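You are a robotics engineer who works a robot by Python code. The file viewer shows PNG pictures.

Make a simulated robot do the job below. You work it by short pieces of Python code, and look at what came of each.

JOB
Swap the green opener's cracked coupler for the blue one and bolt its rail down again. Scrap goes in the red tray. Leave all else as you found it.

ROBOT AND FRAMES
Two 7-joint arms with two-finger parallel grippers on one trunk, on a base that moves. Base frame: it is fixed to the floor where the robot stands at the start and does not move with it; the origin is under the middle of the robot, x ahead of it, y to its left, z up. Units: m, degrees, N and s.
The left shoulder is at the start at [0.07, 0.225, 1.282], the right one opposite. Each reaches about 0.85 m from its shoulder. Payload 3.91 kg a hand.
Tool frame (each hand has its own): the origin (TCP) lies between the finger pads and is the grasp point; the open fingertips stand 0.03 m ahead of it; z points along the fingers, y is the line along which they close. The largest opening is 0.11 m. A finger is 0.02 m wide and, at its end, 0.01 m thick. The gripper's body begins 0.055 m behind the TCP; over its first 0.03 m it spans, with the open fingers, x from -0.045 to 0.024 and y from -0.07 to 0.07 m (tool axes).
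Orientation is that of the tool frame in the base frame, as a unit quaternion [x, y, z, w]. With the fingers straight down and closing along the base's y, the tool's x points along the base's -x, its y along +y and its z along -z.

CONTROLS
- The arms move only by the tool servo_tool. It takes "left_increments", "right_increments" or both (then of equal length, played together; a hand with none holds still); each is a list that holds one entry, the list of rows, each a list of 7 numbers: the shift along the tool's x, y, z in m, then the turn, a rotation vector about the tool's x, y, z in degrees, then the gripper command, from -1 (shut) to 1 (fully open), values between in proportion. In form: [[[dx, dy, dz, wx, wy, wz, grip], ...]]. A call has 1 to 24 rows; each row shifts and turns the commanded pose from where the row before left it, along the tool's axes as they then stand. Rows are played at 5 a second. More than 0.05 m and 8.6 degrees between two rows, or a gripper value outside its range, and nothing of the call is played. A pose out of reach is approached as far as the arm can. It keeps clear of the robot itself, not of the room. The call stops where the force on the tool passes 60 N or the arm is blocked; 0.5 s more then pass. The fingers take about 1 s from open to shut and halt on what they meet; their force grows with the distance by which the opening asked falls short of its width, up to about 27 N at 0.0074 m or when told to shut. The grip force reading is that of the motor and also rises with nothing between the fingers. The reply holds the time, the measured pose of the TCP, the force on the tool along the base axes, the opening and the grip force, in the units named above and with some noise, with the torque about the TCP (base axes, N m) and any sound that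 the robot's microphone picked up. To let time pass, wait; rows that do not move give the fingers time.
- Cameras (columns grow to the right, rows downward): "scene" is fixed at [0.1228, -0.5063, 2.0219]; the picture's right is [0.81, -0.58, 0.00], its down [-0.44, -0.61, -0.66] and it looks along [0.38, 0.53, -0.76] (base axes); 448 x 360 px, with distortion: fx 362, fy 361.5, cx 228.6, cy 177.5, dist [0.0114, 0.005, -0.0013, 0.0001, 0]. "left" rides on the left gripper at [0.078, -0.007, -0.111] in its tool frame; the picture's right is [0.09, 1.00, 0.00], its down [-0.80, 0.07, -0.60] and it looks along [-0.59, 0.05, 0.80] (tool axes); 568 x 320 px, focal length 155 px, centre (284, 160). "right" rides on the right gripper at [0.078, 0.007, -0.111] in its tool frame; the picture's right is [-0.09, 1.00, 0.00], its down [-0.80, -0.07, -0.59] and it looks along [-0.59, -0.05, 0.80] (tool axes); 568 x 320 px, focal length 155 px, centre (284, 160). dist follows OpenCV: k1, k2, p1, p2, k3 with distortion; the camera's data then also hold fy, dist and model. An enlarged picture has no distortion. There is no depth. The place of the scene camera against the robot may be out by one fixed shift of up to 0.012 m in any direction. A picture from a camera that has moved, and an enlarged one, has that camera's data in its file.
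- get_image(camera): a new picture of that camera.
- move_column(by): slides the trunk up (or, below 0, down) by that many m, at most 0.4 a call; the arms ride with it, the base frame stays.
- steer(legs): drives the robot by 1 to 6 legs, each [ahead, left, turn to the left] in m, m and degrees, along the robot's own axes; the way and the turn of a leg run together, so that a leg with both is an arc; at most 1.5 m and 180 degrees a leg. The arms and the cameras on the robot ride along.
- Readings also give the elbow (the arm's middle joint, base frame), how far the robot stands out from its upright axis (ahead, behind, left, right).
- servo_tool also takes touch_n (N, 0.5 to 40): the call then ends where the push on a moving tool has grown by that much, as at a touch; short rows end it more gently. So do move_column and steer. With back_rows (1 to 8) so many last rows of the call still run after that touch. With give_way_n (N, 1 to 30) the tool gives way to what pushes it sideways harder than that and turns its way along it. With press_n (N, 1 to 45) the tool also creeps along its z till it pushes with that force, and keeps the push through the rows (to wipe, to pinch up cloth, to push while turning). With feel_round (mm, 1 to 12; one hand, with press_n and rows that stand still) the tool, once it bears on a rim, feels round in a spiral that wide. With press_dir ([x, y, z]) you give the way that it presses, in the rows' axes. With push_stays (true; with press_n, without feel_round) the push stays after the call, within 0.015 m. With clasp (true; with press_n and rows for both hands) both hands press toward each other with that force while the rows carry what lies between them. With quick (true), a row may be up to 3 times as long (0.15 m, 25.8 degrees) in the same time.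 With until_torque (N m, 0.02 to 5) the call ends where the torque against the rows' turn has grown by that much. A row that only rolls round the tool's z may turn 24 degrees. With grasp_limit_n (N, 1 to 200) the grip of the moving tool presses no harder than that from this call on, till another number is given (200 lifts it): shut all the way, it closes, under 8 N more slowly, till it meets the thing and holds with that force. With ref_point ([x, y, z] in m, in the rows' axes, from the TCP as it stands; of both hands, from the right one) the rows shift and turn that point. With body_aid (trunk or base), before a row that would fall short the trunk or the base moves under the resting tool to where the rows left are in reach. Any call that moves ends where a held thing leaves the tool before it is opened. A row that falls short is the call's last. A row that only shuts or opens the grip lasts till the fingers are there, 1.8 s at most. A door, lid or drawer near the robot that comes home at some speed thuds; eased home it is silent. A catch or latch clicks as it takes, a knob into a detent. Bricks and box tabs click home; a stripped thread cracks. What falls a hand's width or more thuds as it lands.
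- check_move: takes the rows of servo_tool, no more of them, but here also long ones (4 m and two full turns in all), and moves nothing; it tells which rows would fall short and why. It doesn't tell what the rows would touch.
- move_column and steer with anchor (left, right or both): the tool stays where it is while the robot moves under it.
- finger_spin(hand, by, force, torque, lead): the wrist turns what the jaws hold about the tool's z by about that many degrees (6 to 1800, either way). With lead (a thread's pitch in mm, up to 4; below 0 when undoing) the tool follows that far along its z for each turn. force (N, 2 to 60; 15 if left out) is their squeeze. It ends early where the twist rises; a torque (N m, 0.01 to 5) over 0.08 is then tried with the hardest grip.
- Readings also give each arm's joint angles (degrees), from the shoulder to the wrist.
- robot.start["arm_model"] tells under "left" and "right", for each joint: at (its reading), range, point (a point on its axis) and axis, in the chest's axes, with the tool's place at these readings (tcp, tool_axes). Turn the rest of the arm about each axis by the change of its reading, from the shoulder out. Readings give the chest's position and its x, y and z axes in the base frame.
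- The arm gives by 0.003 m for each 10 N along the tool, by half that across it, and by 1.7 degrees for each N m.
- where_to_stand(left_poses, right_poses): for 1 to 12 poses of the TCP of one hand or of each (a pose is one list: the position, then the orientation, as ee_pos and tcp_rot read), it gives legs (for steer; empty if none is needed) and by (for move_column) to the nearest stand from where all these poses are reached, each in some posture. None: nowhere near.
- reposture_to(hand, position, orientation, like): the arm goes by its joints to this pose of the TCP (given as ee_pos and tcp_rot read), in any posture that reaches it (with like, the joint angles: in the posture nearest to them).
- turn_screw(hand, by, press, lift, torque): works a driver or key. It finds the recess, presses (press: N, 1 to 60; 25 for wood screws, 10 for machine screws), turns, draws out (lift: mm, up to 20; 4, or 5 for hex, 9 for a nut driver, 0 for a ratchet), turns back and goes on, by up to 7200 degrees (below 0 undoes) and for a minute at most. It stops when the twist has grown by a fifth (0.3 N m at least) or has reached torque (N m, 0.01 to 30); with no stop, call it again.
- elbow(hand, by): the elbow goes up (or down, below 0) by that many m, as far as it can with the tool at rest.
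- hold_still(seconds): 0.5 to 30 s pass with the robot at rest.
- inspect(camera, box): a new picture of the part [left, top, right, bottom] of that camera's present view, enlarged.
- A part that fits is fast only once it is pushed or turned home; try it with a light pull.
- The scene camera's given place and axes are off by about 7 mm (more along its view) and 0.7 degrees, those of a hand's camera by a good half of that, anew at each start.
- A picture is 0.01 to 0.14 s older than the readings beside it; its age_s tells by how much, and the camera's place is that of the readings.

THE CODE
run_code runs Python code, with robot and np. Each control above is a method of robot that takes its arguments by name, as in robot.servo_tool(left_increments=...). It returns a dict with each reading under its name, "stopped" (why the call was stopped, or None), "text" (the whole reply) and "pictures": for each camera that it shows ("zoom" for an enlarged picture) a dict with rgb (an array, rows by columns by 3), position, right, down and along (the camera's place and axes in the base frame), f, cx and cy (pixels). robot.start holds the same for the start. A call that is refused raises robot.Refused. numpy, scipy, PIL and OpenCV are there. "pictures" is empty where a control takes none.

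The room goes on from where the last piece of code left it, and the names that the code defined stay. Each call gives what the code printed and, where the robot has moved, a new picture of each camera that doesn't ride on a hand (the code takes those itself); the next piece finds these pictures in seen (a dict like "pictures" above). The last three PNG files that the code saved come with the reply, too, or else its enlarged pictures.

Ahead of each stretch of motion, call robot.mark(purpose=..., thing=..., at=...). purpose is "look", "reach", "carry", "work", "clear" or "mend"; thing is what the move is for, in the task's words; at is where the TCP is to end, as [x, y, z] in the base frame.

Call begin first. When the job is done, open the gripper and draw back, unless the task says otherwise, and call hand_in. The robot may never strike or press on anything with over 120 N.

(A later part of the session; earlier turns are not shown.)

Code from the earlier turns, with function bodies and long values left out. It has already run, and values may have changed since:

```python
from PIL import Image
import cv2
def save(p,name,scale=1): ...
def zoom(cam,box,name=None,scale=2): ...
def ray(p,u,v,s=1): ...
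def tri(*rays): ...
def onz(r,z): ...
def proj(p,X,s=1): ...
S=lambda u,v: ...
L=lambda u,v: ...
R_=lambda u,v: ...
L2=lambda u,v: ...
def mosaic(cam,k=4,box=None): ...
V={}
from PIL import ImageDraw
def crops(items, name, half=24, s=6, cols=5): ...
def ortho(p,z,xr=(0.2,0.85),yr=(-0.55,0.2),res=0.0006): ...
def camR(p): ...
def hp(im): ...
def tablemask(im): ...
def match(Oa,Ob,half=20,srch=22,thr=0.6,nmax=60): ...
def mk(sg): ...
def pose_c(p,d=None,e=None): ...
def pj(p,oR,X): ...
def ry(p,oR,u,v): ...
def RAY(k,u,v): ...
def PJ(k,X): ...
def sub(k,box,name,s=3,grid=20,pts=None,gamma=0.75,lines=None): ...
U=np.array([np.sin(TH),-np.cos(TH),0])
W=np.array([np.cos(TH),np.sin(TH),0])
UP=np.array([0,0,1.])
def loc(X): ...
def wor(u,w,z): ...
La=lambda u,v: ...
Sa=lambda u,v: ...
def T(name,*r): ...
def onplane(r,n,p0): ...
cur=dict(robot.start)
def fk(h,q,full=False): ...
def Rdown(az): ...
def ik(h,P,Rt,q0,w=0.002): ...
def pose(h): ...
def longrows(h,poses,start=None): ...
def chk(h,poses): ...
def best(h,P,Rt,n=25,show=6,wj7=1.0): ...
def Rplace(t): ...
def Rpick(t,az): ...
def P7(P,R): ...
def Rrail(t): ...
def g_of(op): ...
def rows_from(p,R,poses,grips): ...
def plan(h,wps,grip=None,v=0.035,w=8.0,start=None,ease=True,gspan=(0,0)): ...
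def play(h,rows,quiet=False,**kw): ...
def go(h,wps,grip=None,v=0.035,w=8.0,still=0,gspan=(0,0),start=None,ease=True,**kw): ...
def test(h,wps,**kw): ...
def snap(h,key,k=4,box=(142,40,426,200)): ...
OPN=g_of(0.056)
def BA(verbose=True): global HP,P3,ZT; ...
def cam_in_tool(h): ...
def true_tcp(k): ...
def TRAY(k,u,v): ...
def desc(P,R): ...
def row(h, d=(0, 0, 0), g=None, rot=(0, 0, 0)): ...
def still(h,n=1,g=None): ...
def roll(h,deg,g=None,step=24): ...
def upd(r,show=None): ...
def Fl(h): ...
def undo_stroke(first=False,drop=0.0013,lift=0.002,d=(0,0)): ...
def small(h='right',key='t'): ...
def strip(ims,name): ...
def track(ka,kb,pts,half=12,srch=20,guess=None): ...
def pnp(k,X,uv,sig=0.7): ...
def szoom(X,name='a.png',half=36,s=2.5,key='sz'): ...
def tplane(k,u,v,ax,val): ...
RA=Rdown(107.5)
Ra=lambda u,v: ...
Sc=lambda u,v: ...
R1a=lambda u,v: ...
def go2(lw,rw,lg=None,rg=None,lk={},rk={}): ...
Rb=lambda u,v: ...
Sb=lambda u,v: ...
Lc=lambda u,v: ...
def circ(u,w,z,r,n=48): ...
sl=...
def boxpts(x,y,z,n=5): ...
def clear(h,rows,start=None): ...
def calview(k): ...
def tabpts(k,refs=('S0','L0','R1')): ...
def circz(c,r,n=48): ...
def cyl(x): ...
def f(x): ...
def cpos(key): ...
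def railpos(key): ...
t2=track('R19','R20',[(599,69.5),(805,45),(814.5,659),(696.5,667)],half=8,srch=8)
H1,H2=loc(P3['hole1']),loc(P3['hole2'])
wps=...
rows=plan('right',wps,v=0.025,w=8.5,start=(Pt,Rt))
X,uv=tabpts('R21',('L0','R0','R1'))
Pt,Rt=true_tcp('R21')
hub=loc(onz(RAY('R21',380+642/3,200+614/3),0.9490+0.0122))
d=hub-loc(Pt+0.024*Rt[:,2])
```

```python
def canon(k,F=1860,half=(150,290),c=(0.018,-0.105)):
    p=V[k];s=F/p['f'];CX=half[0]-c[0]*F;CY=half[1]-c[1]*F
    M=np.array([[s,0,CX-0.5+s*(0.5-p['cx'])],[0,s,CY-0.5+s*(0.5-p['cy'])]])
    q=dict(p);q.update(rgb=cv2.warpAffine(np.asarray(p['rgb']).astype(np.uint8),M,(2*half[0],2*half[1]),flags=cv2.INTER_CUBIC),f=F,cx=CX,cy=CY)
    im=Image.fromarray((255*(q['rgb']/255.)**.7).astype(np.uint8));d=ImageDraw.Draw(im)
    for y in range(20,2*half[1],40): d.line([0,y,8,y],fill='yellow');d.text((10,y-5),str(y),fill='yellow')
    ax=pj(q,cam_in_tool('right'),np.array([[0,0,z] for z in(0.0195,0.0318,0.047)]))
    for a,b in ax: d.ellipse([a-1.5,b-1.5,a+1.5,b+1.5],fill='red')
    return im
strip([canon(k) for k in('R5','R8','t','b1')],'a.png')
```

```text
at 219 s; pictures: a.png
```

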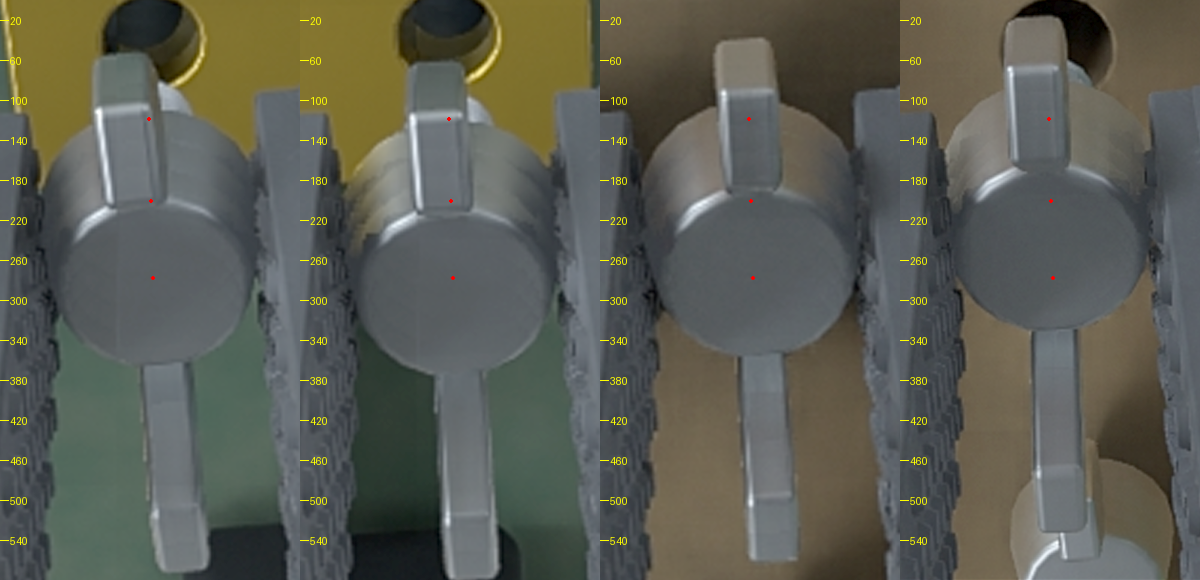

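```python
P,R=pose('right')
PF,PN=loc(P3['postF']),loc(P3['postN'])
wps=[(P+UP*0.045,sl(R,RA,.3)),(wor(.002,-.11,1.093),RA),(wor(0,.015,1.10),RA),(wor(PF[0],PF[1],1.087),RA)]
test('right',wps,v=0.032)
go('right',wps,v=0.032,grip=-1)
snap('right','R22',4,(142,40,426,200))
sub('R22',[0,0,1136,640],'a.png',1.3,grid=50,pts=list(P3.values()))
strip([canon(k) for k in('R8','b1','R22')],'b.png')
```

```text
10 every row is in reach
t=222.5 r [-0.0022  0.0429  1.0866] az 107.6 [-0.1  0.3] F [-0.7  0.4 -1.2] M [-0.01  0.01  0.02] op 0.0151 gf 27.3 q7 -142
  STOP: None {'stops so far': '1, the hardest at 87 N'}
at 223 s; pictures: scene, a.png, b.png
```

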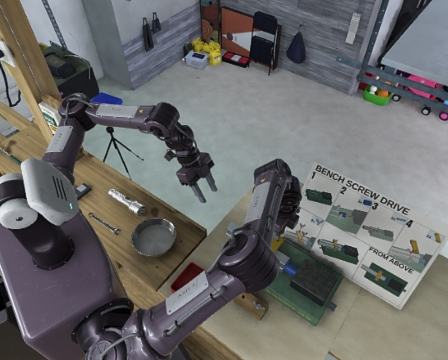

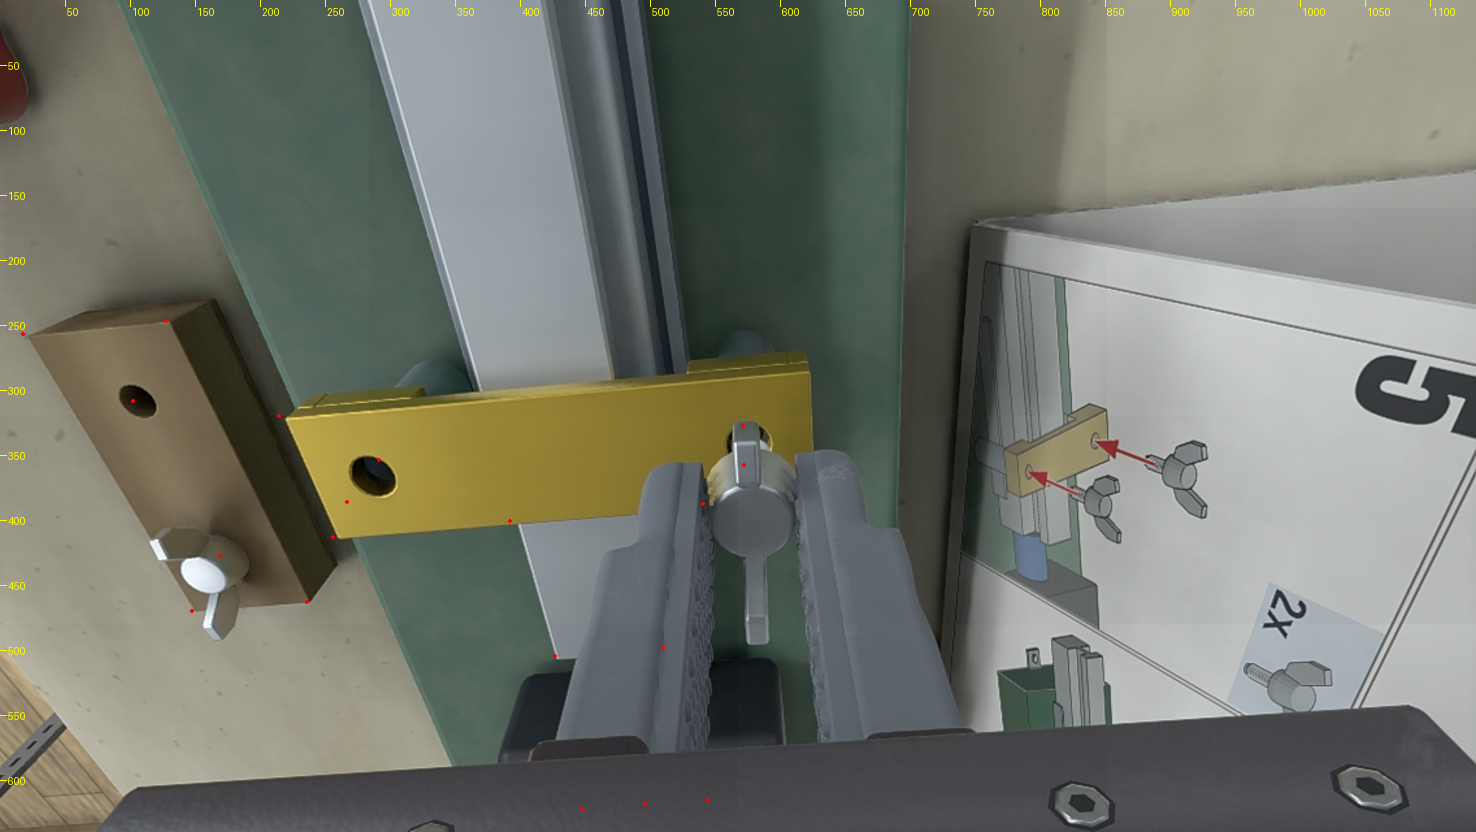

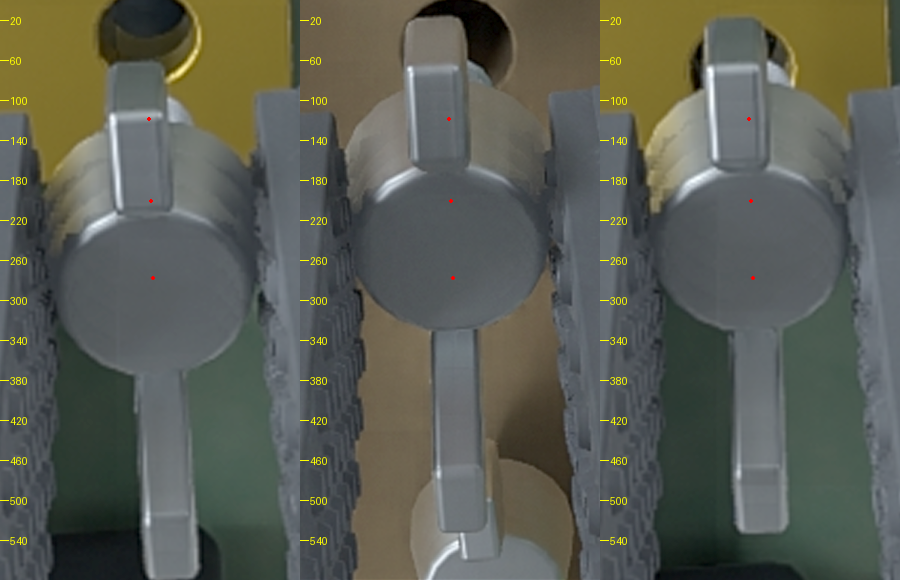

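```python
pnp('R8',[P3[n] for n in ('hole1','blkA','blkD','blkC','railMn')],np.array([(156,389),(52,326),(189.5,310),(324,587),(567,637.5)])/1.3)
SC=[onz(RAY('R20',*q[:2]),1.0246) for q in t2]  # far-, far+, near+, near-
pnp('R22',[P3[n] for n in ('hole1','blkA','blkD','blkC')]+[SC[0],SC[2],SC[3]],np.array([(138,401.5),(29,337),(171,321.5),(309.5,602),(810,371),(337.5,538),(286,418.5)])/1.3)
Pt,Rt=true_tcp('R22');tip=loc(Pt+Rt@np.array([-.0003,0,.053]));print('tip',tip,'post',PF,'hole',loc(onz(RAY('R22',750/1.3,442/1.3),1.0246)),loc(onz(RAY('R22',373/1.3,476/1.3),1.0246)))
```

```text
R8 res 1.4 true loc [-0.0007  0.0419  1.0939] az 107.29 z(uw) [ 0.07 -0.06] | read loc [-0.0013  0.0415  1.0937] az 107.41 z(uw) [-0.07  0.09]
R22 res 1.3 true loc [-0.0015  0.043   1.0863] az 107.44 z(uw) [-0.12  0.14] | read loc [-0.0022  0.0429  1.0866] az 107.57 z(uw) [-0.11  0.34]
tip [-0.0013  0.0431  1.0333] post [-0.0002  0.0417  1.0168] hole [-0.0002  0.0427  1.0246] [ 0.0001 -0.0419  1.0246]
at 223 s; pictures: none, as the robot has not moved
```

```python
REF={'F':('R22',[P3[n] for n in ('hole1','blkA','blkD','blkC')]+[SC[0],SC[2],SC[3]],np.array([(138,401.5),(29,337),(171,321.5),(309.5,602),(810,371),(337.5,538),(286,418.5)])/1.3)}
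def relocate(key,ref,half=11,srch=14):
    rk,X,uv=REF[ref];snap('right',key,4,(142,40,426,200))
    g=PJ(key,np.array(X));ok=(g[:,0]>20)&(g[:,0]<1116)&(g[:,1]>20)&(g[:,1]<540)
    t=track(rk,key,uv[ok],half=half,srch=srch,guess=g[ok]);good=t[:,2]>0.85
    print('tracked',good.sum(),'of',len(X));pnp(key,np.array(X)[ok][good],t[good]);return true_tcp(key)
r=play('right',[row('right',(.0011,-.0012,-.003)),row('right',(0,0,-.003))],touch_n=3)
Pt,Rt=relocate('R23','F');tip=loc(Pt+Rt@np.array([-.0003,0,.053]));d=PF+(0,.0002,0)-tip;print(tip,d)
if np.abs(d[:2]).max()<0.0015:
    r=play('right',[row('right',(d[0],d[1],-.002))]+[row('right',(0,0,-.003))]*3+[row('right',(0,0,-.0015))]*3+still('right',2),touch_n=4)
    Pt,Rt=relocate('R24','F');print('tip',loc(Pt+Rt@np.array([-.0003,0,.053])))
    strip([canon(k) for k in('R22','R23','R24')],'b.png')
```

```text
t=223.4 r [0.0004 0.0418 1.0795] az 107.6 [-0.1  0.2] F [-0.3 -0.2  0.1] M [ 0.    0.   -0.02] op 0.0151 gf 26.8 q7 -142
  STOP: None {'stops so far': '1, the hardest at 87 N'}
tracked 6 of 7
R23 res 1.0 true loc [-0.0001  0.0419  1.0797] az 107.49 z(uw) [-0.09  0.11] | read loc [0.0004 0.0418 1.0795] az 107.57 z(uw) [-0.14  0.18]
[0.0001 0.042  1.0267] [-0.0003 -0.0001 -0.0099]
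t=225.7 r [0.0003 0.0421 1.0638] az 107.6 [-0.1  0.2] Fm [ 1.8 -0.6  3. ] M [-0.06  0.01  0.03] op 0.0153 gf 26.6 q7 -141
  STOP: stopped in row 9 (right hand): the force on the tool changed by as much as was asked; the commanded pose now lies on the row's line, as far along as the tool got {'stops so far': '1, the hardest at 87 N', 'stopped in row 9 (right hand)': "the force on the tool changed by as much as was asked; the commanded pose now lies on the row's line, as far along as the tool got"}
tracked 5 of 7
R24 res 1.2 true loc [-0.0008  0.0423  1.0662] az 107.56 z(uw) [-0.02 -0.03] | read loc [0.0003 0.0421 1.0638] az 107.57 z(uw) [-0.14  0.18]
tip [-0.0005  0.0423  1.0132]
at 226 s; pictures: scene, b.png
```

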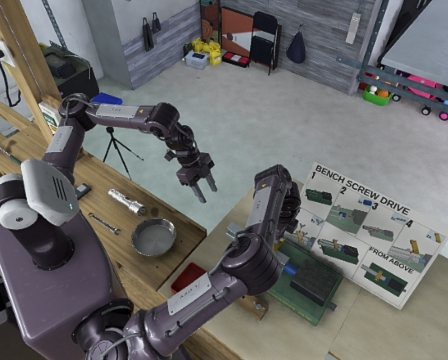

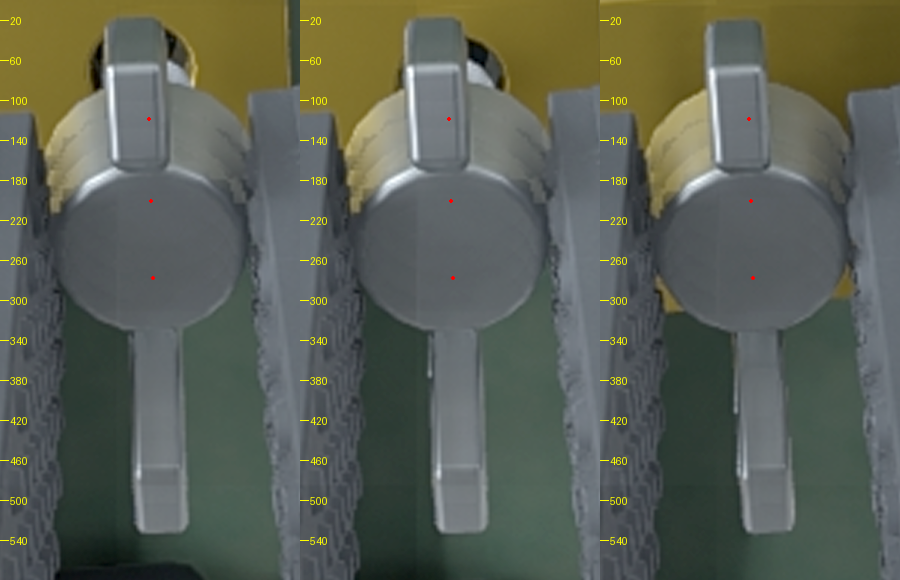

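```python
robot.mark(purpose='work',thing='far wing bolt of the rail',at=list(map(float,wor(0,.042,1.058))))
robot.start['stops so far']=0
r=play('right',[row('right',(.0002,0,-.0005))[:5]+[8,-1]]+[[0,0,0,0,0,a,-1] for a in (12,16,20,22,22,22,22,22,14)]+still('right',2),until_torque=0.25)
sub(small(),[140,0,440,320],'a.png',2)
```

```text
t=228.1 r [0.0009 0.0427 1.0648] az -72.3 [-0.2  0. ] Fm [-1.5 -1.6 -1.7] M [ 0.03  0.03 -0.04] op 0.0153 gf 26.5 q7 34
at 228 s; pictures: scene, a.png
```

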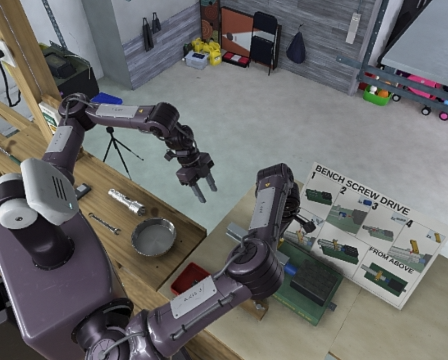

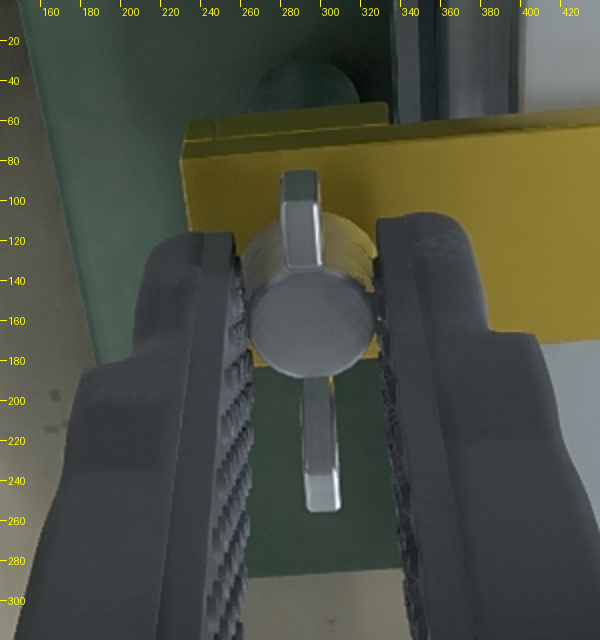

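```python
pnp('R7',[P3[n] for n in ('boltF','railMn','railMf','blkD','bluetop','gF+o','gF-o')],np.array([(755,515.5),(1101.5,73),(901,94),(1372,370.5),(243,761),(808,235),(823,684)])/1.3)
uvq=np.array([(1372,370.5),(808,235),(823,684),(1317,342),(648,695),(1185,660),(504,398),(430,438)])/1.3
def onsheet(r): return onplane(r,-.857*W+.515*UP,wor(0,.1113,.9293))
Xq=[P3['blkD'],P3['gF+o'],P3['gF-o'],onz(RAY('R7',*uvq[3]),ZT),onz(RAY('R7',*uvq[4]),.972),onz(RAY('R7',*uvq[5]),.972),onsheet(RAY('R7',*uvq[6])),onsheet(RAY('R7',*uvq[7]))]
REF['Fb']=('R7',Xq,uvq)
Pt,Rt=relocate('R25','Fb')
strip([canon(k) for k in('R24','R25')],'b.png')
```

```text
R7 res 1.7 true loc [-0.0011  0.0419  1.0604] az -72.45 z(uw) [-0.08  0.14] | read loc [-0.002   0.0421  1.0605] az -72.43 z(uw) [-0.07  0.09]
tracked 6 of 8
R25 res 0.5 true loc [0.     0.0416 1.0649] az -72.29 z(uw) [-0.15 -0.03] | read loc [0.0009 0.0427 1.0648] az -72.27 z(uw) [-0.16  0.02]
at 228 s; pictures: b.png
```

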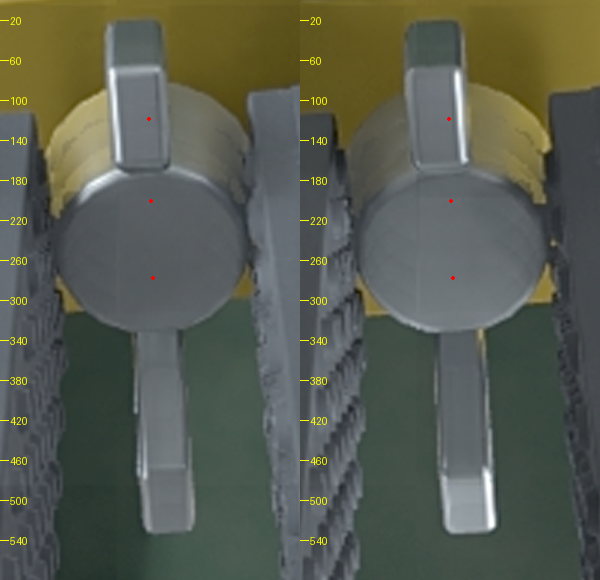

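```python
def regrip(back=180,d=(0,0,0)):
    h='right';rest=back-8-30;n=max(1,int(np.ceil(rest/24)))
    play(h,still(h,1,OPN)+[row(h,d,g=OPN)[:5]+[-8.0,OPN]]+[[0,0,0,0,0,-rest/n,OPN]]*n+[[0,0,0,0,0,-20,g_of(0.04)],[0,0,0,0,0,-10,g_of(0.024)]],quiet=True)
    return play(h,still(h,1,-1),quiet=True,grasp_limit_n=7)
def in_stroke(d=(0,0,0),tq=0.25,down=0.0005):
    h='right';r=regrip(180,d)
    if r.get('stopped'): return r
    F0=Fl(h);op=cur['right_opening'];gf=cur['right_grip_force']
    r=play(h,[[0,0,0,0,0,0,-1],[0,0,down,0,0,8,-1]]+[[0,0,0,0,0,a,-1] for a in (18,22,24,24,24,24,22,14)],quiet=True,grasp_limit_n=200,until_torque=tq)
    R=pose(h)[1]
    print(f"t={cur['time']} op {op} gf {gf} F0",F0.round(1),'F1',Fl(h).round(1),'Mz',cur['right_moment'][2],'loc',loc(pose(h)[0]),'op',cur['right_opening'],cur['right_grip_force'],'az %.1f'%np.degrees(np.arctan2(R[1,0],R[0,0])))
    return r
r=in_stroke(d=(-.0002,-.0001,-.0047));NS=2
Pt,Rt=relocate('R26','Fb')
strip([canon(k) for k in('R25','R26')],'b.png')
```

```text
t=235.8 op 0.0171 gf 4.4 F0 [ 0.2  0.3 -0.1] F1 [-0.6  1.7 -0.4] Mz -0.02 loc [-0.0007  0.0413  1.06  ] op 0.0162 27.0 az -72.7
tracked 6 of 8
R26 res 0.5 true loc [-0.      0.0416  1.0593] az -72.67 z(uw) [-0.03  0.16] | read loc [-0.0007  0.0413  1.06  ] az -72.69 z(uw) [0. 0.]
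at 236 s; pictures: scene, b.png
```

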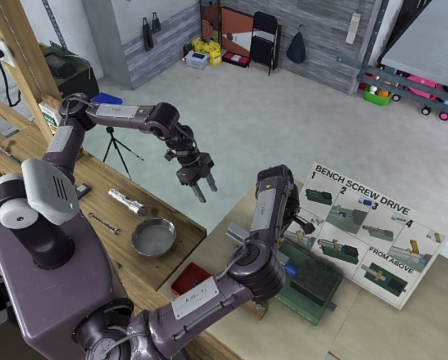

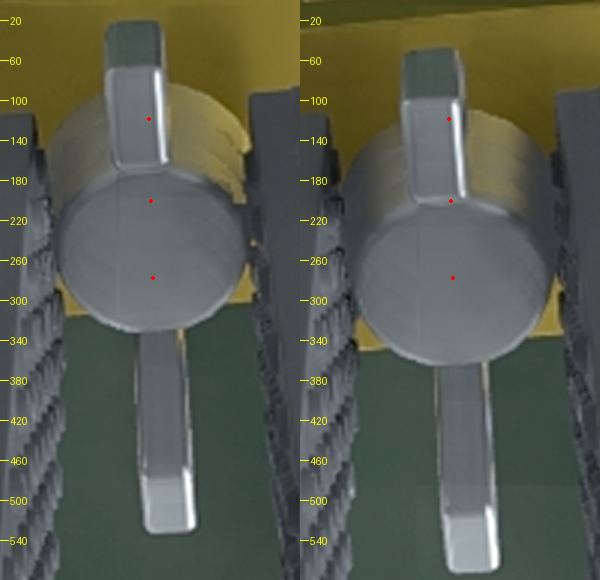

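```python
ims=[]
for i in range(4):
    r=in_stroke(d=(0,0.0001 if i==0 else 0,0.0003 if i==0 else 0));NS+=1;small();ims.append(canon('t'))
    if r.get('stopped') or np.abs(Fl('right')).max()>8 or abs(cur['right_opening']-0.016)>0.001: break
print(NS)
if not r.get('stopped'): relocate('R27','Fb')
strip(ims,'b.png')
```

```text
t=243.4 op 0.0171 gf 5.1 F0 [0.  0.2 0. ] F1 [-1.4 -0.4 -0.2] Mz 0.03 loc [-0.0003  0.0418  1.0593] op 0.0161 25.7 az -72.5
t=250.0 op 0.0167 gf 5.6 F0 [ 0.  -0.1  0.1] F1 [-1.6 -1.4  0.2] Mz 0.0 loc [-0.      0.0421  1.0581] op 0.0162 25.9 az -72.4
t=256.7 op 0.0169 gf 4.7 F0 [-0.1  0.5 -0. ] F1 [-2.4 -1.1  0. ] Mz 0.02 loc [-0.0009  0.0405  1.0583] op 0.0161 26.0 az -72.4
t=263.3 op 0.0172 gf 4.6 F0 [-0.5 -0.2  0.1] F1 [-2.8 -0.8 -0.6] Mz 0.0 loc [-0.0002  0.0414  1.058 ] op 0.0165 27.1 az -72.4
6
tracked 6 of 8
R27 res 0.7 true loc [0.0003 0.0417 1.0578] az -72.29 z(uw) [-0.26 -0.03] | read loc [-0.0002  0.0414  1.058 ] az -72.43 z(uw) [-0.32  0.05]
at 263 s; pictures: scene, b.png
```

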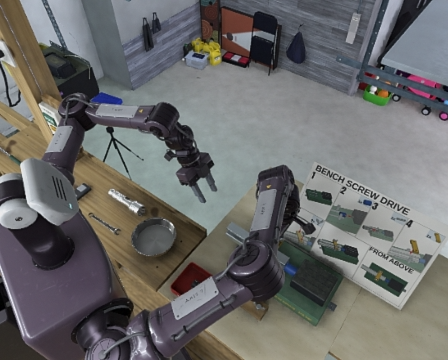

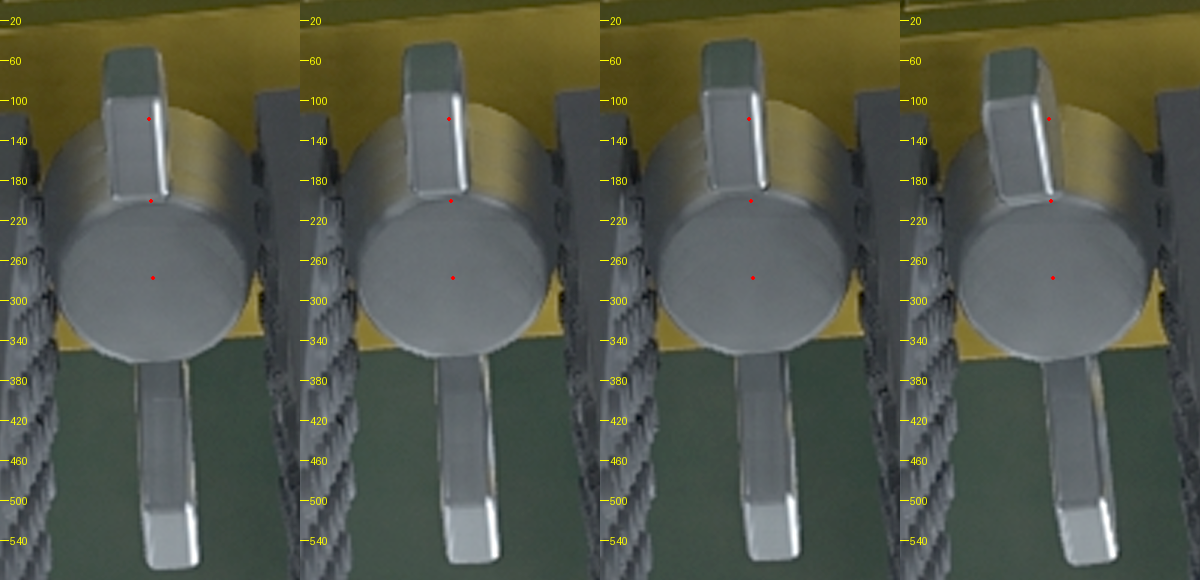

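```python
def in_slow(d=(0,0,0),tq=0.25,back=180):
    h='right';r=regrip(back,d)
    if r.get('stopped'): return r
    r=play(h,[[0,0,0,0,0,0,-1]]*2+[[0,0,0.0003,0,0,8,-1]]+[[0,0,0,0,0,(back-8)/12,-1]]*12,grasp_limit_n=200,until_torque=tq)
    return r
ims=[]
for i in range(2):
    r=in_slow(d=(-.0002,0,0) if i==0 else (0,0,0),back=185 if i==0 else 180);NS+=1;small();ims.append(canon('t'))
    if r.get('stopped') or abs(cur['right_moment'][2])>0.12: break
print(NS);strip(ims,'b.png')
```

```text
t=271.4 r [0.001  0.0424 1.0588] az -72.6 [0.1 0.2] F [0.5 0.4 0. ] M [0.07 0.03 0.05] op 0.0162 gf 25.8 q7 34
t=279.2 r [0.0006 0.0419 1.0571] az -72.3 [-0.3 -0. ] F [-2.2 -1.6 -0.8] M [0.01 0.06 0.07] op 0.0163 gf 25.4 q7 34
8
at 279 s; pictures: scene, b.png
```

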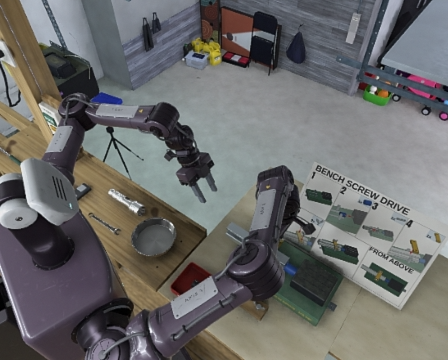

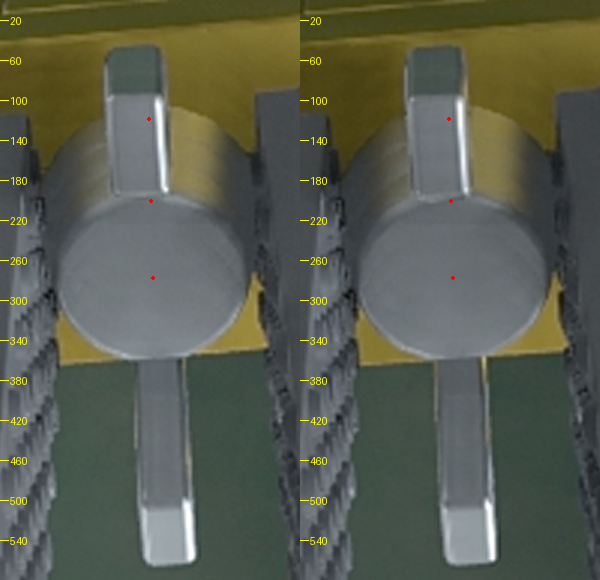

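```python
relocate('R28','Fb')
rows=[[0,0,0,0,0,8,-1]]*15
print(robot.check_move(right_increments=[rows])['text'])
r=play('right',rows+still('right',2),until_torque=0.25)
small();strip([canon('R28'),canon('t')],'b.png')
```

```text
tracked 6 of 8
R28 res 0.9 true loc [0.0004 0.0417 1.057 ] az -72.27 z(uw) [-0.3  -0.02] | read loc [0.0006 0.0419 1.0571] az -72.27 z(uw) [-0.25 -0.04]
every row is in reach
t=283.2 r [0.0007 0.0421 1.0568] az 167.6 [0.  0.1] Fm [-0.5  0.3 -0.1] M [ 0.05  0.02 -0.06] op 0.0163 gf 25.2 q7 153
at 283 s; pictures: scene, b.png
```

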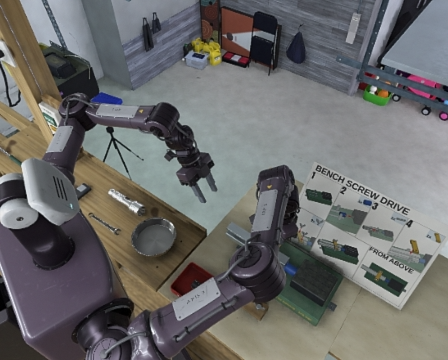

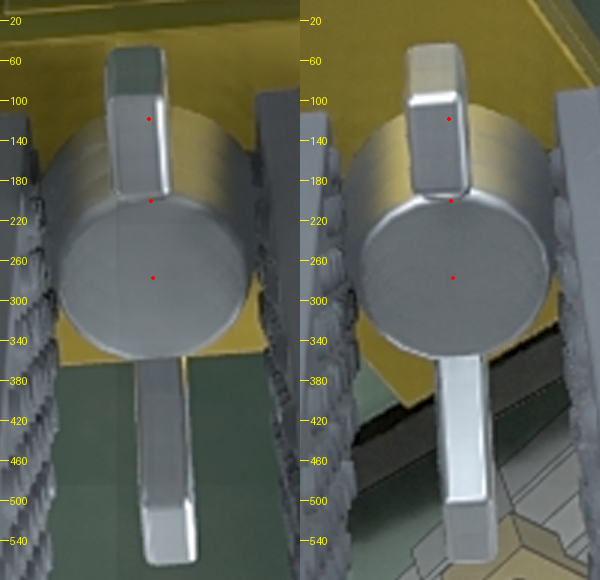

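```python
r=regrip(180,(0,0,0))
if not r.get('stopped'):
    r=play('right',still('right',2,-1)+[[0,0,0,0,0,9,-1]]*20,grasp_limit_n=200,until_torque=0.25)
small();strip([canon('R28'),canon('t')],'b.png')
```

```text
t=292.7 r [-0.0001  0.0415  1.0581] az 167.8 [-0.1  0.3] F [ 0.1  0.2 -0.5] M [-0.02 -0.04  0.11] op 0.0158 gf 25.4 q7 152
at 293 s; pictures: scene, b.png
```

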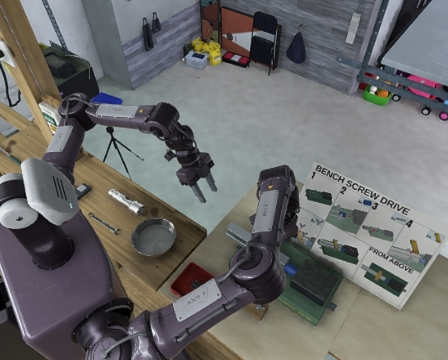

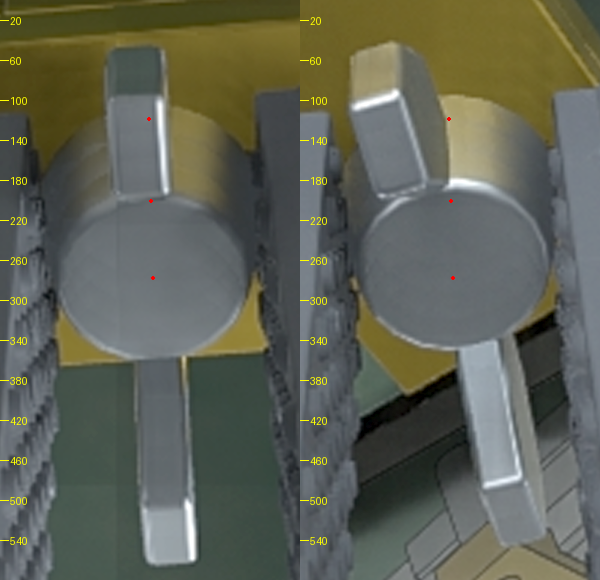

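```python
print([l_ for l_ in cur['text'].split('\n') if 'allow' in l_])
for n in (12,10,8,6):
    rows=[[0,0,0,0,0,3,-1]]*n
    c=robot.check_move(right_increments=[rows])['text'];print(n,c)
    if 'every row' in c: break
r=play('right',rows+still('right',2),until_torque=0.35)
im=canon('t');small();strip([im,canon('t')],'b.png');print(cur['right_joint angles'])
```

```text
["right joints allow a turn about the tool's z of: [20.0, -340.0]"]
12 right hand would fall short: row 10, 11, 12 (row 10: joint 5, 7 at its end (1 is at the shoulder); short by 0.0 m and 3.0 degrees; another posture of the arm reaches the last pose; with body_aid the robot looks for a place from which the rows are in reach)
10 right hand would fall short: row 10 (row 10: joint 5, 7 at its end (1 is at the shoulder); short by 0.0 m and 3.0 degrees; another posture of the arm reaches the last pose; with body_aid the robot looks for a place from which the rows are in reach)
8 every row is in reach
t=294.7 r [-0.0014  0.0411  1.0577] az 144.1 [0.1 0.3] Fm [-0.   0.5  2. ] M [ 0.02 -0.01  0.17] op 0.0156 gf 24.3 q7 174
[105.5, 13.0, -111.3, 61.8, -81.2, 21.3, 173.6]
at 295 s; pictures: scene, b.png
```

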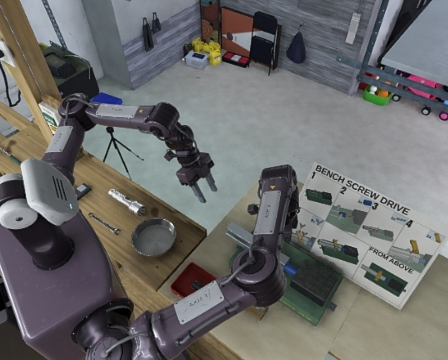

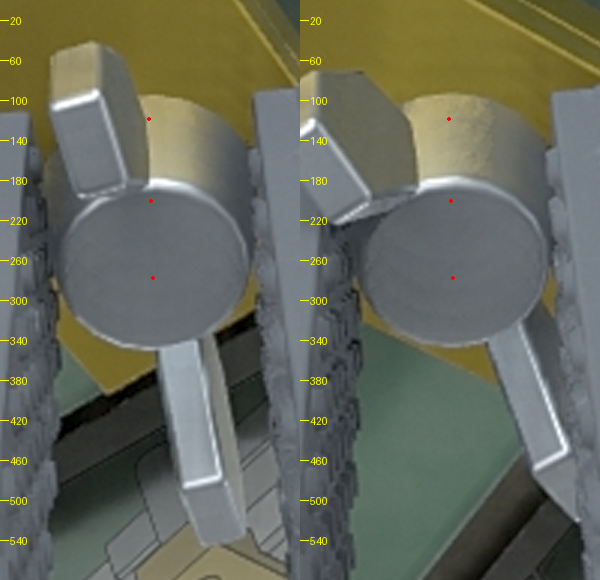

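```python
h='right'
play(h,still(h,1,OPN)+[row(h,(0,0,-.0005),g=OPN)[:5]+[-8.0,OPN]]+[[0,0,0,0,0,-23,OPN]]*7+[[0,0,0,0,0,-20,g_of(0.045)],[0,0,0,0,0,-10,g_of(0.026)]],quiet=True)
r=play(h,still(h,1,-1),grasp_limit_n=7)
def wide(k): return canon(k,half=(220,290))
small();ims=[wide('t')]
if not r.get('stopped'):
    r=play(h,still(h,2,-1)+[[0,0,0,0,0,3,-1]]*12+still(h,2),grasp_limit_n=200,until_torque=0.33)
    small();ims.append(wide('t'))
strip(ims,'b.png')
```

```text
t=299.4 r [0.0014 0.0409 1.0571] az -17.2 [-0.2  0.2] Fm [ 0.   0.3 -0.3] M [ 0.02 -0.01 -0.02] op 0.0168 gf 6.5 q7 -15
t=305.5 r [0.0007 0.041  1.0576] az -53.1 [-0.1  0.2] Fm [-2.2 -1.2  1.2] M [0.02 0.03 0.14] op 0.016 gf 24.8 q7 16
at 306 s; pictures: scene, b.png
```

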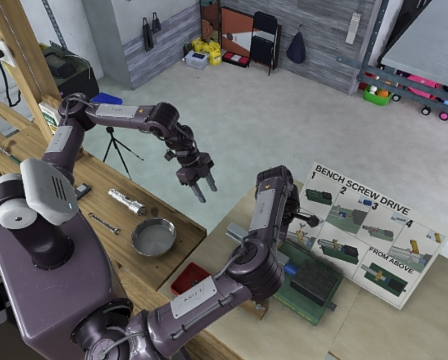

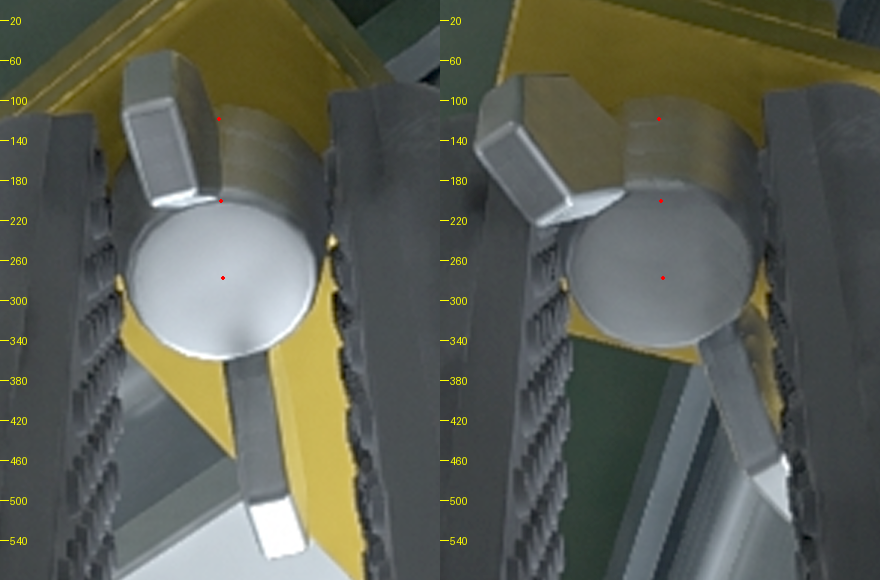

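```python
ims=[]
for i in range(2):
    m0=cur['right_moment'][2]
    r=play(h,[[0,0,0,0,0,4,-1]]*10,until_torque=float(max(0.1,0.40-m0)))
    small();ims.append(wide('t'))
    if r.get('stopped') or cur['right_moment'][2]>0.3 or cur['right_opening']>0.018: break
strip(ims,'b.png')
```

```text
t=307.5 r [0.0007 0.0411 1.0576] az -66.4 [0.1 0.1] F [-0.2  0.7  0.2] M [ 0.02 -0.02 -0.01] op 0.0161 gf 25.4 q7 28
  STOP: stopped in row 4 (right hand): the torque grew by the amount asked; the commanded pose is now the measured one {'stopped in row 4 (right hand)': 'the torque grew by the amount asked; the commanded pose is now the measured one'}
at 307 s; pictures: scene, b.png
```

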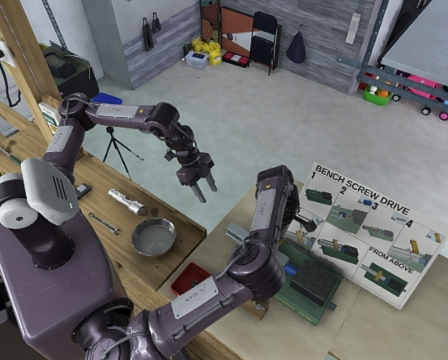

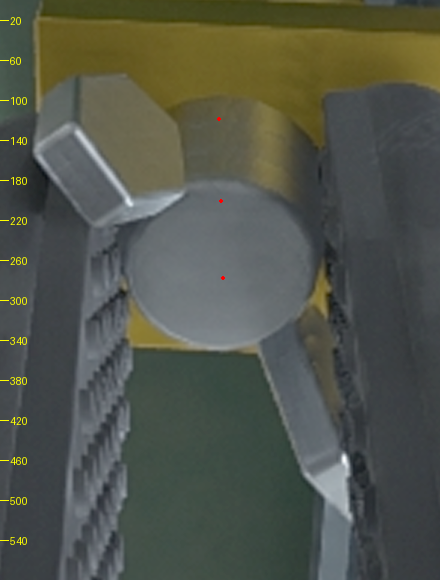

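```python
r=play(h,[[0,0,0,0,0,2,-1]]*8+still(h,2),until_torque=0.38)
small();ims.append(wide('t'));strip(ims,'b.png')
```

```text
t=308.3 r [0.0007 0.0411 1.0576] az -67.7 [0. 0.] F [-0.5  0.4  0.6] M [ 0.02  0.04 -0.04] op 0.016 gf 25.2 q7 29
  STOP: stopped in row 3 (right hand): the torque grew by the amount asked; the commanded pose is now the measured one {'stopped in row 3 (right hand)': 'the torque grew by the amount asked; the commanded pose is now the measured one'}
at 308 s; pictures: scene, b.png
```

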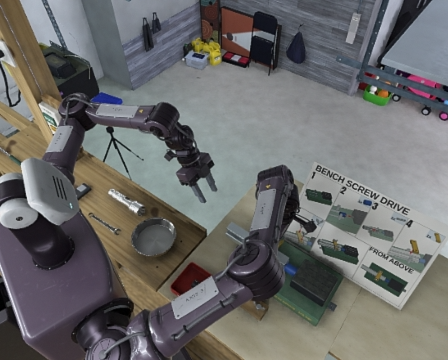

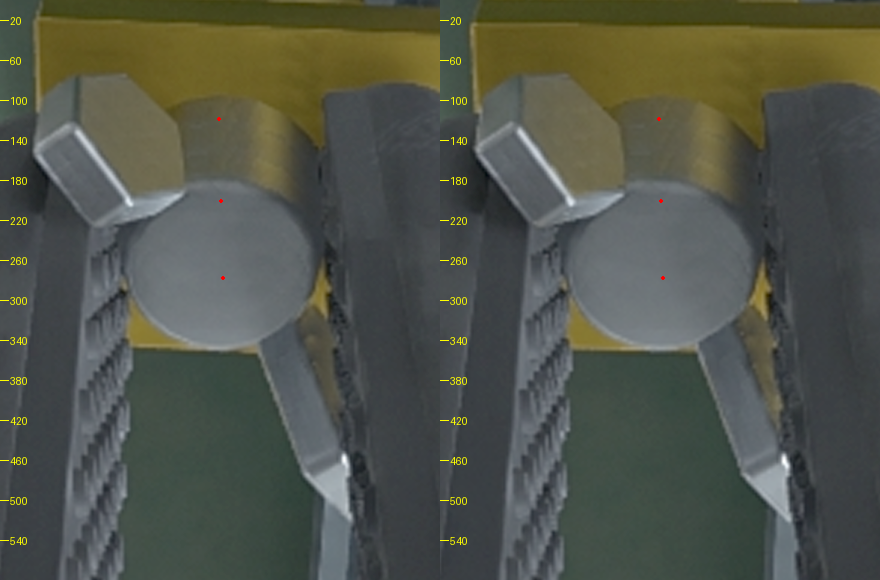

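```python
robot.mark(purpose='clear',thing='far wing bolt',at=list(map(float,wor(0,.042,1.10))))
play(h,still(h,1,OPN),quiet=True)
robot.mark(purpose='reach',thing='near wing bolt, in the wooden block',at=list(map(float,wor(H2[0],H2[1],.9815))))
hub2=loc(onz(RAY('R22',204/1.3,572/1.3),0.9612));print(hub2,H2)
b2=(hub2+H2)/2
wps=[(wor(0.001,.041,1.095),Rdown(-45)),(wor(.025,-.05,1.105),Rdown(10)),(wor(b2[0]-.003,b2[1]+.01,1.07),Rdown(65)),(wor(b2[0],b2[1],1.015),Rdown(100)),(wor(b2[0],b2[1],0.985),RA)]
test('right',wps,w=8.5,v=0.025)
go('right',wps,w=8.5,v=0.025,grip=g_of(0.04),gspan=(0.7,1))
snap('right','R29',4,(142,40,426,200))
sub('R29',[380,40,800,560],'a.png',2,grid=50,pts=list(P3.values()))
```

```text
[ 0.0569 -0.145   0.9612] [ 0.0584 -0.1453  0.9491]
23 every row is in reach
t=315.0 r [ 0.0544 -0.1452  0.9835] az 107.1 [-0.1 -0.1] F [1.1 0.2 0.8] M [ 0.01 -0.01 -0.01] op 0.0398 gf 0.2 q7 -133
at 315 s; pictures: scene, a.png
```

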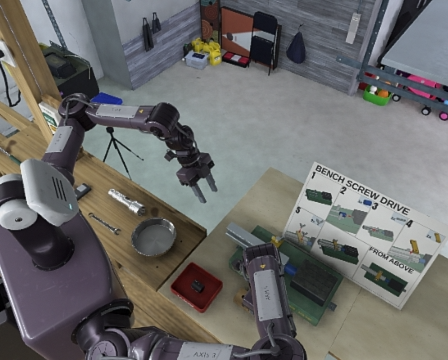

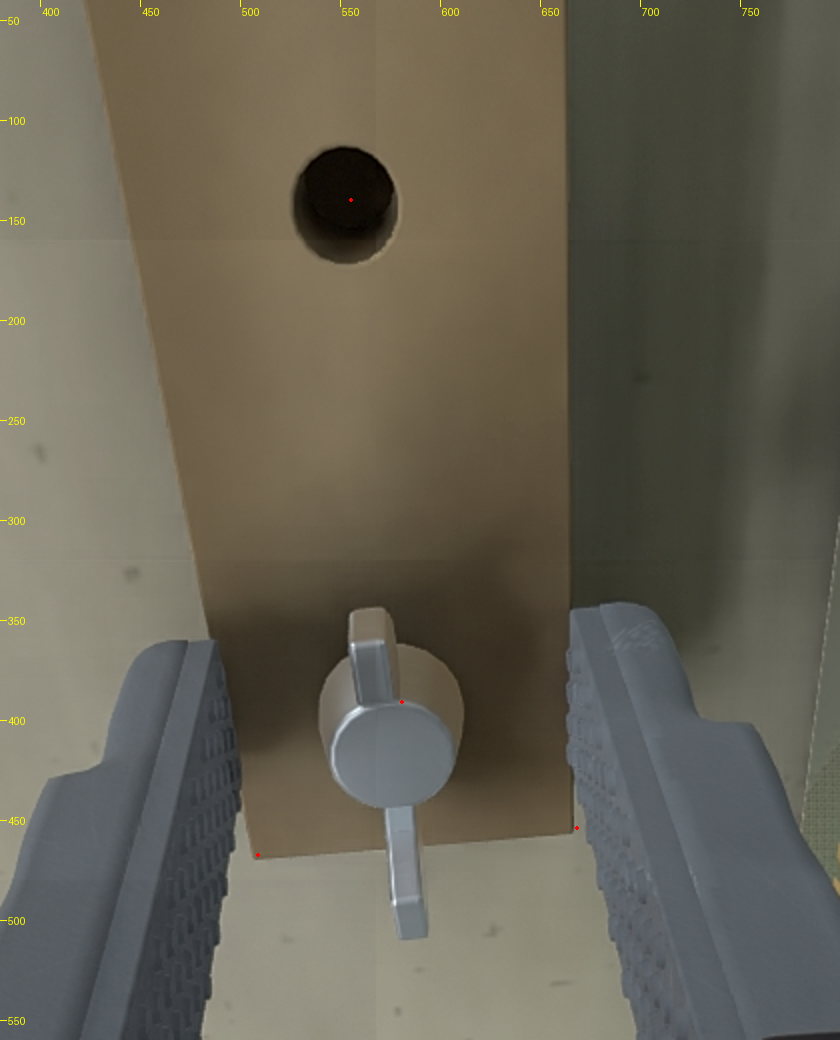

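```python
REF['B']=('R29',[P3[n] for n in('hole1','blkB','blkC')],np.array([(346,207),(254,859),(574,833)])/2+(380,40))
pnp('R29',*REF['B'][1:])
Pt,Rt=true_tcp('R29')
hub=loc(onz(RAY('R29',380+393.5/2,40+754.5/2),0.9612));print(hub)
d=hub-loc(Pt+0.023*Rt[:,2]);d[2]=0.9814-Pt[2];print(d)
assert np.abs(d).max()<0.006
r=play(h,[row(h,d,g=g_of(0.025),rot=(0,0,0.4))])
Pt,Rt=relocate('R30','B',half=30);d=hub-loc(Pt+0.02*Rt[:,2]);print(d)
if np.abs(d[:2]).max()<0.0011:
    r=play(h,still(h,1,-1),grasp_limit_n=7)
    r=play(h,still(h,3,-1),grasp_limit_n=200)
small();strip([canon('R30'),canon('t')],'b.png')
```

```text
R29 res 0.3 true loc [ 0.0543 -0.1448  0.9845] az 107.06 z(uw) [-0.06 -0.06] | read loc [ 0.0544 -0.1452  0.9835] az 107.09 z(uw) [-0.09 -0.07]
[ 0.0581 -0.1459  0.9612]
[ 0.0038 -0.0011 -0.0031]
t=315.8 r [ 0.0585 -0.1463  0.9832] az 107.7 [-0.1 -0.1] F [-0.5  0.4 -0.5] M [-0.02  0.01  0.02] op 0.0247 gf 0.1 q7 -134
tracked 1 of 3
R30 res 0.2 true loc [ 0.0579 -0.1457  0.9823] az 107.59 z(uw) [-0.06 -0.15] | read loc [ 0.0585 -0.1463  0.9832] az 107.66 z(uw) [-0.09 -0.07]
[ 0.0002 -0.0002 -0.0011]
t=317.2 r [ 0.0581 -0.1466  0.983 ] az 107.7 [-0.1  0.2] Fm [-0.2  0.   0.2] M [ 0.04 -0.    0.04] op 0.0169 gf 7.2 q7 -134
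t=318.0 r [ 0.0585 -0.1465  0.9829] az 107.7 [-0.1  0.2] Fm [ 0.  -0.   0.2] M [-0.   -0.01  0.04] op 0.0162 gf 25.6 q7 -134
at 318 s; pictures: scene, b.png
```

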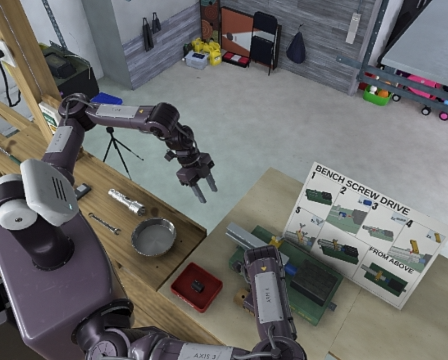

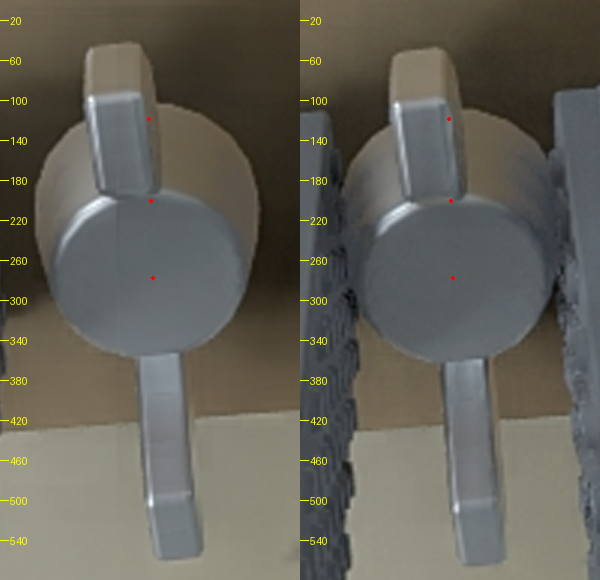

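```python
robot.mark(purpose='carry',thing='near wing bolt, to the strap',at=list(map(float,wor(PN[0],PN[1],1.062))))
P,R=pose('right');P=Pt.copy()
wps=[(P+UP*0.03,R),(P+UP*0.065+W*.008-U*.005,RA),(wor(.025,-.085,1.092),RA),(wor(PN[0],PN[1],1.082),RA)]
rows=[row(h,(0,0.0002,.005))]+plan(h,wps,v=0.025,start=(P+UP*.005+W*.0002,R))
print(robot.check_move(right_increments=[rows])['text'])
play(h,rows)
snap('right','R31',4,(142,40,426,200))
sub('R31',[0,0,1136,640],'a.png',1.3,grid=50,pts=list(P3.values()))
strip([canon(k) for k in('R5','t','R31')],'b.png')
```

```text
every row is in reach
t=320.7 r [ 0.0003 -0.0427  1.0814] az 107.6 [-0.  -0.2] F [-0.5  0.3 -0.7] M [ 0.02 -0.02  0.  ] op 0.0162 gf 26.0 q7 -134
at 321 s; pictures: scene, a.png, b.png
```

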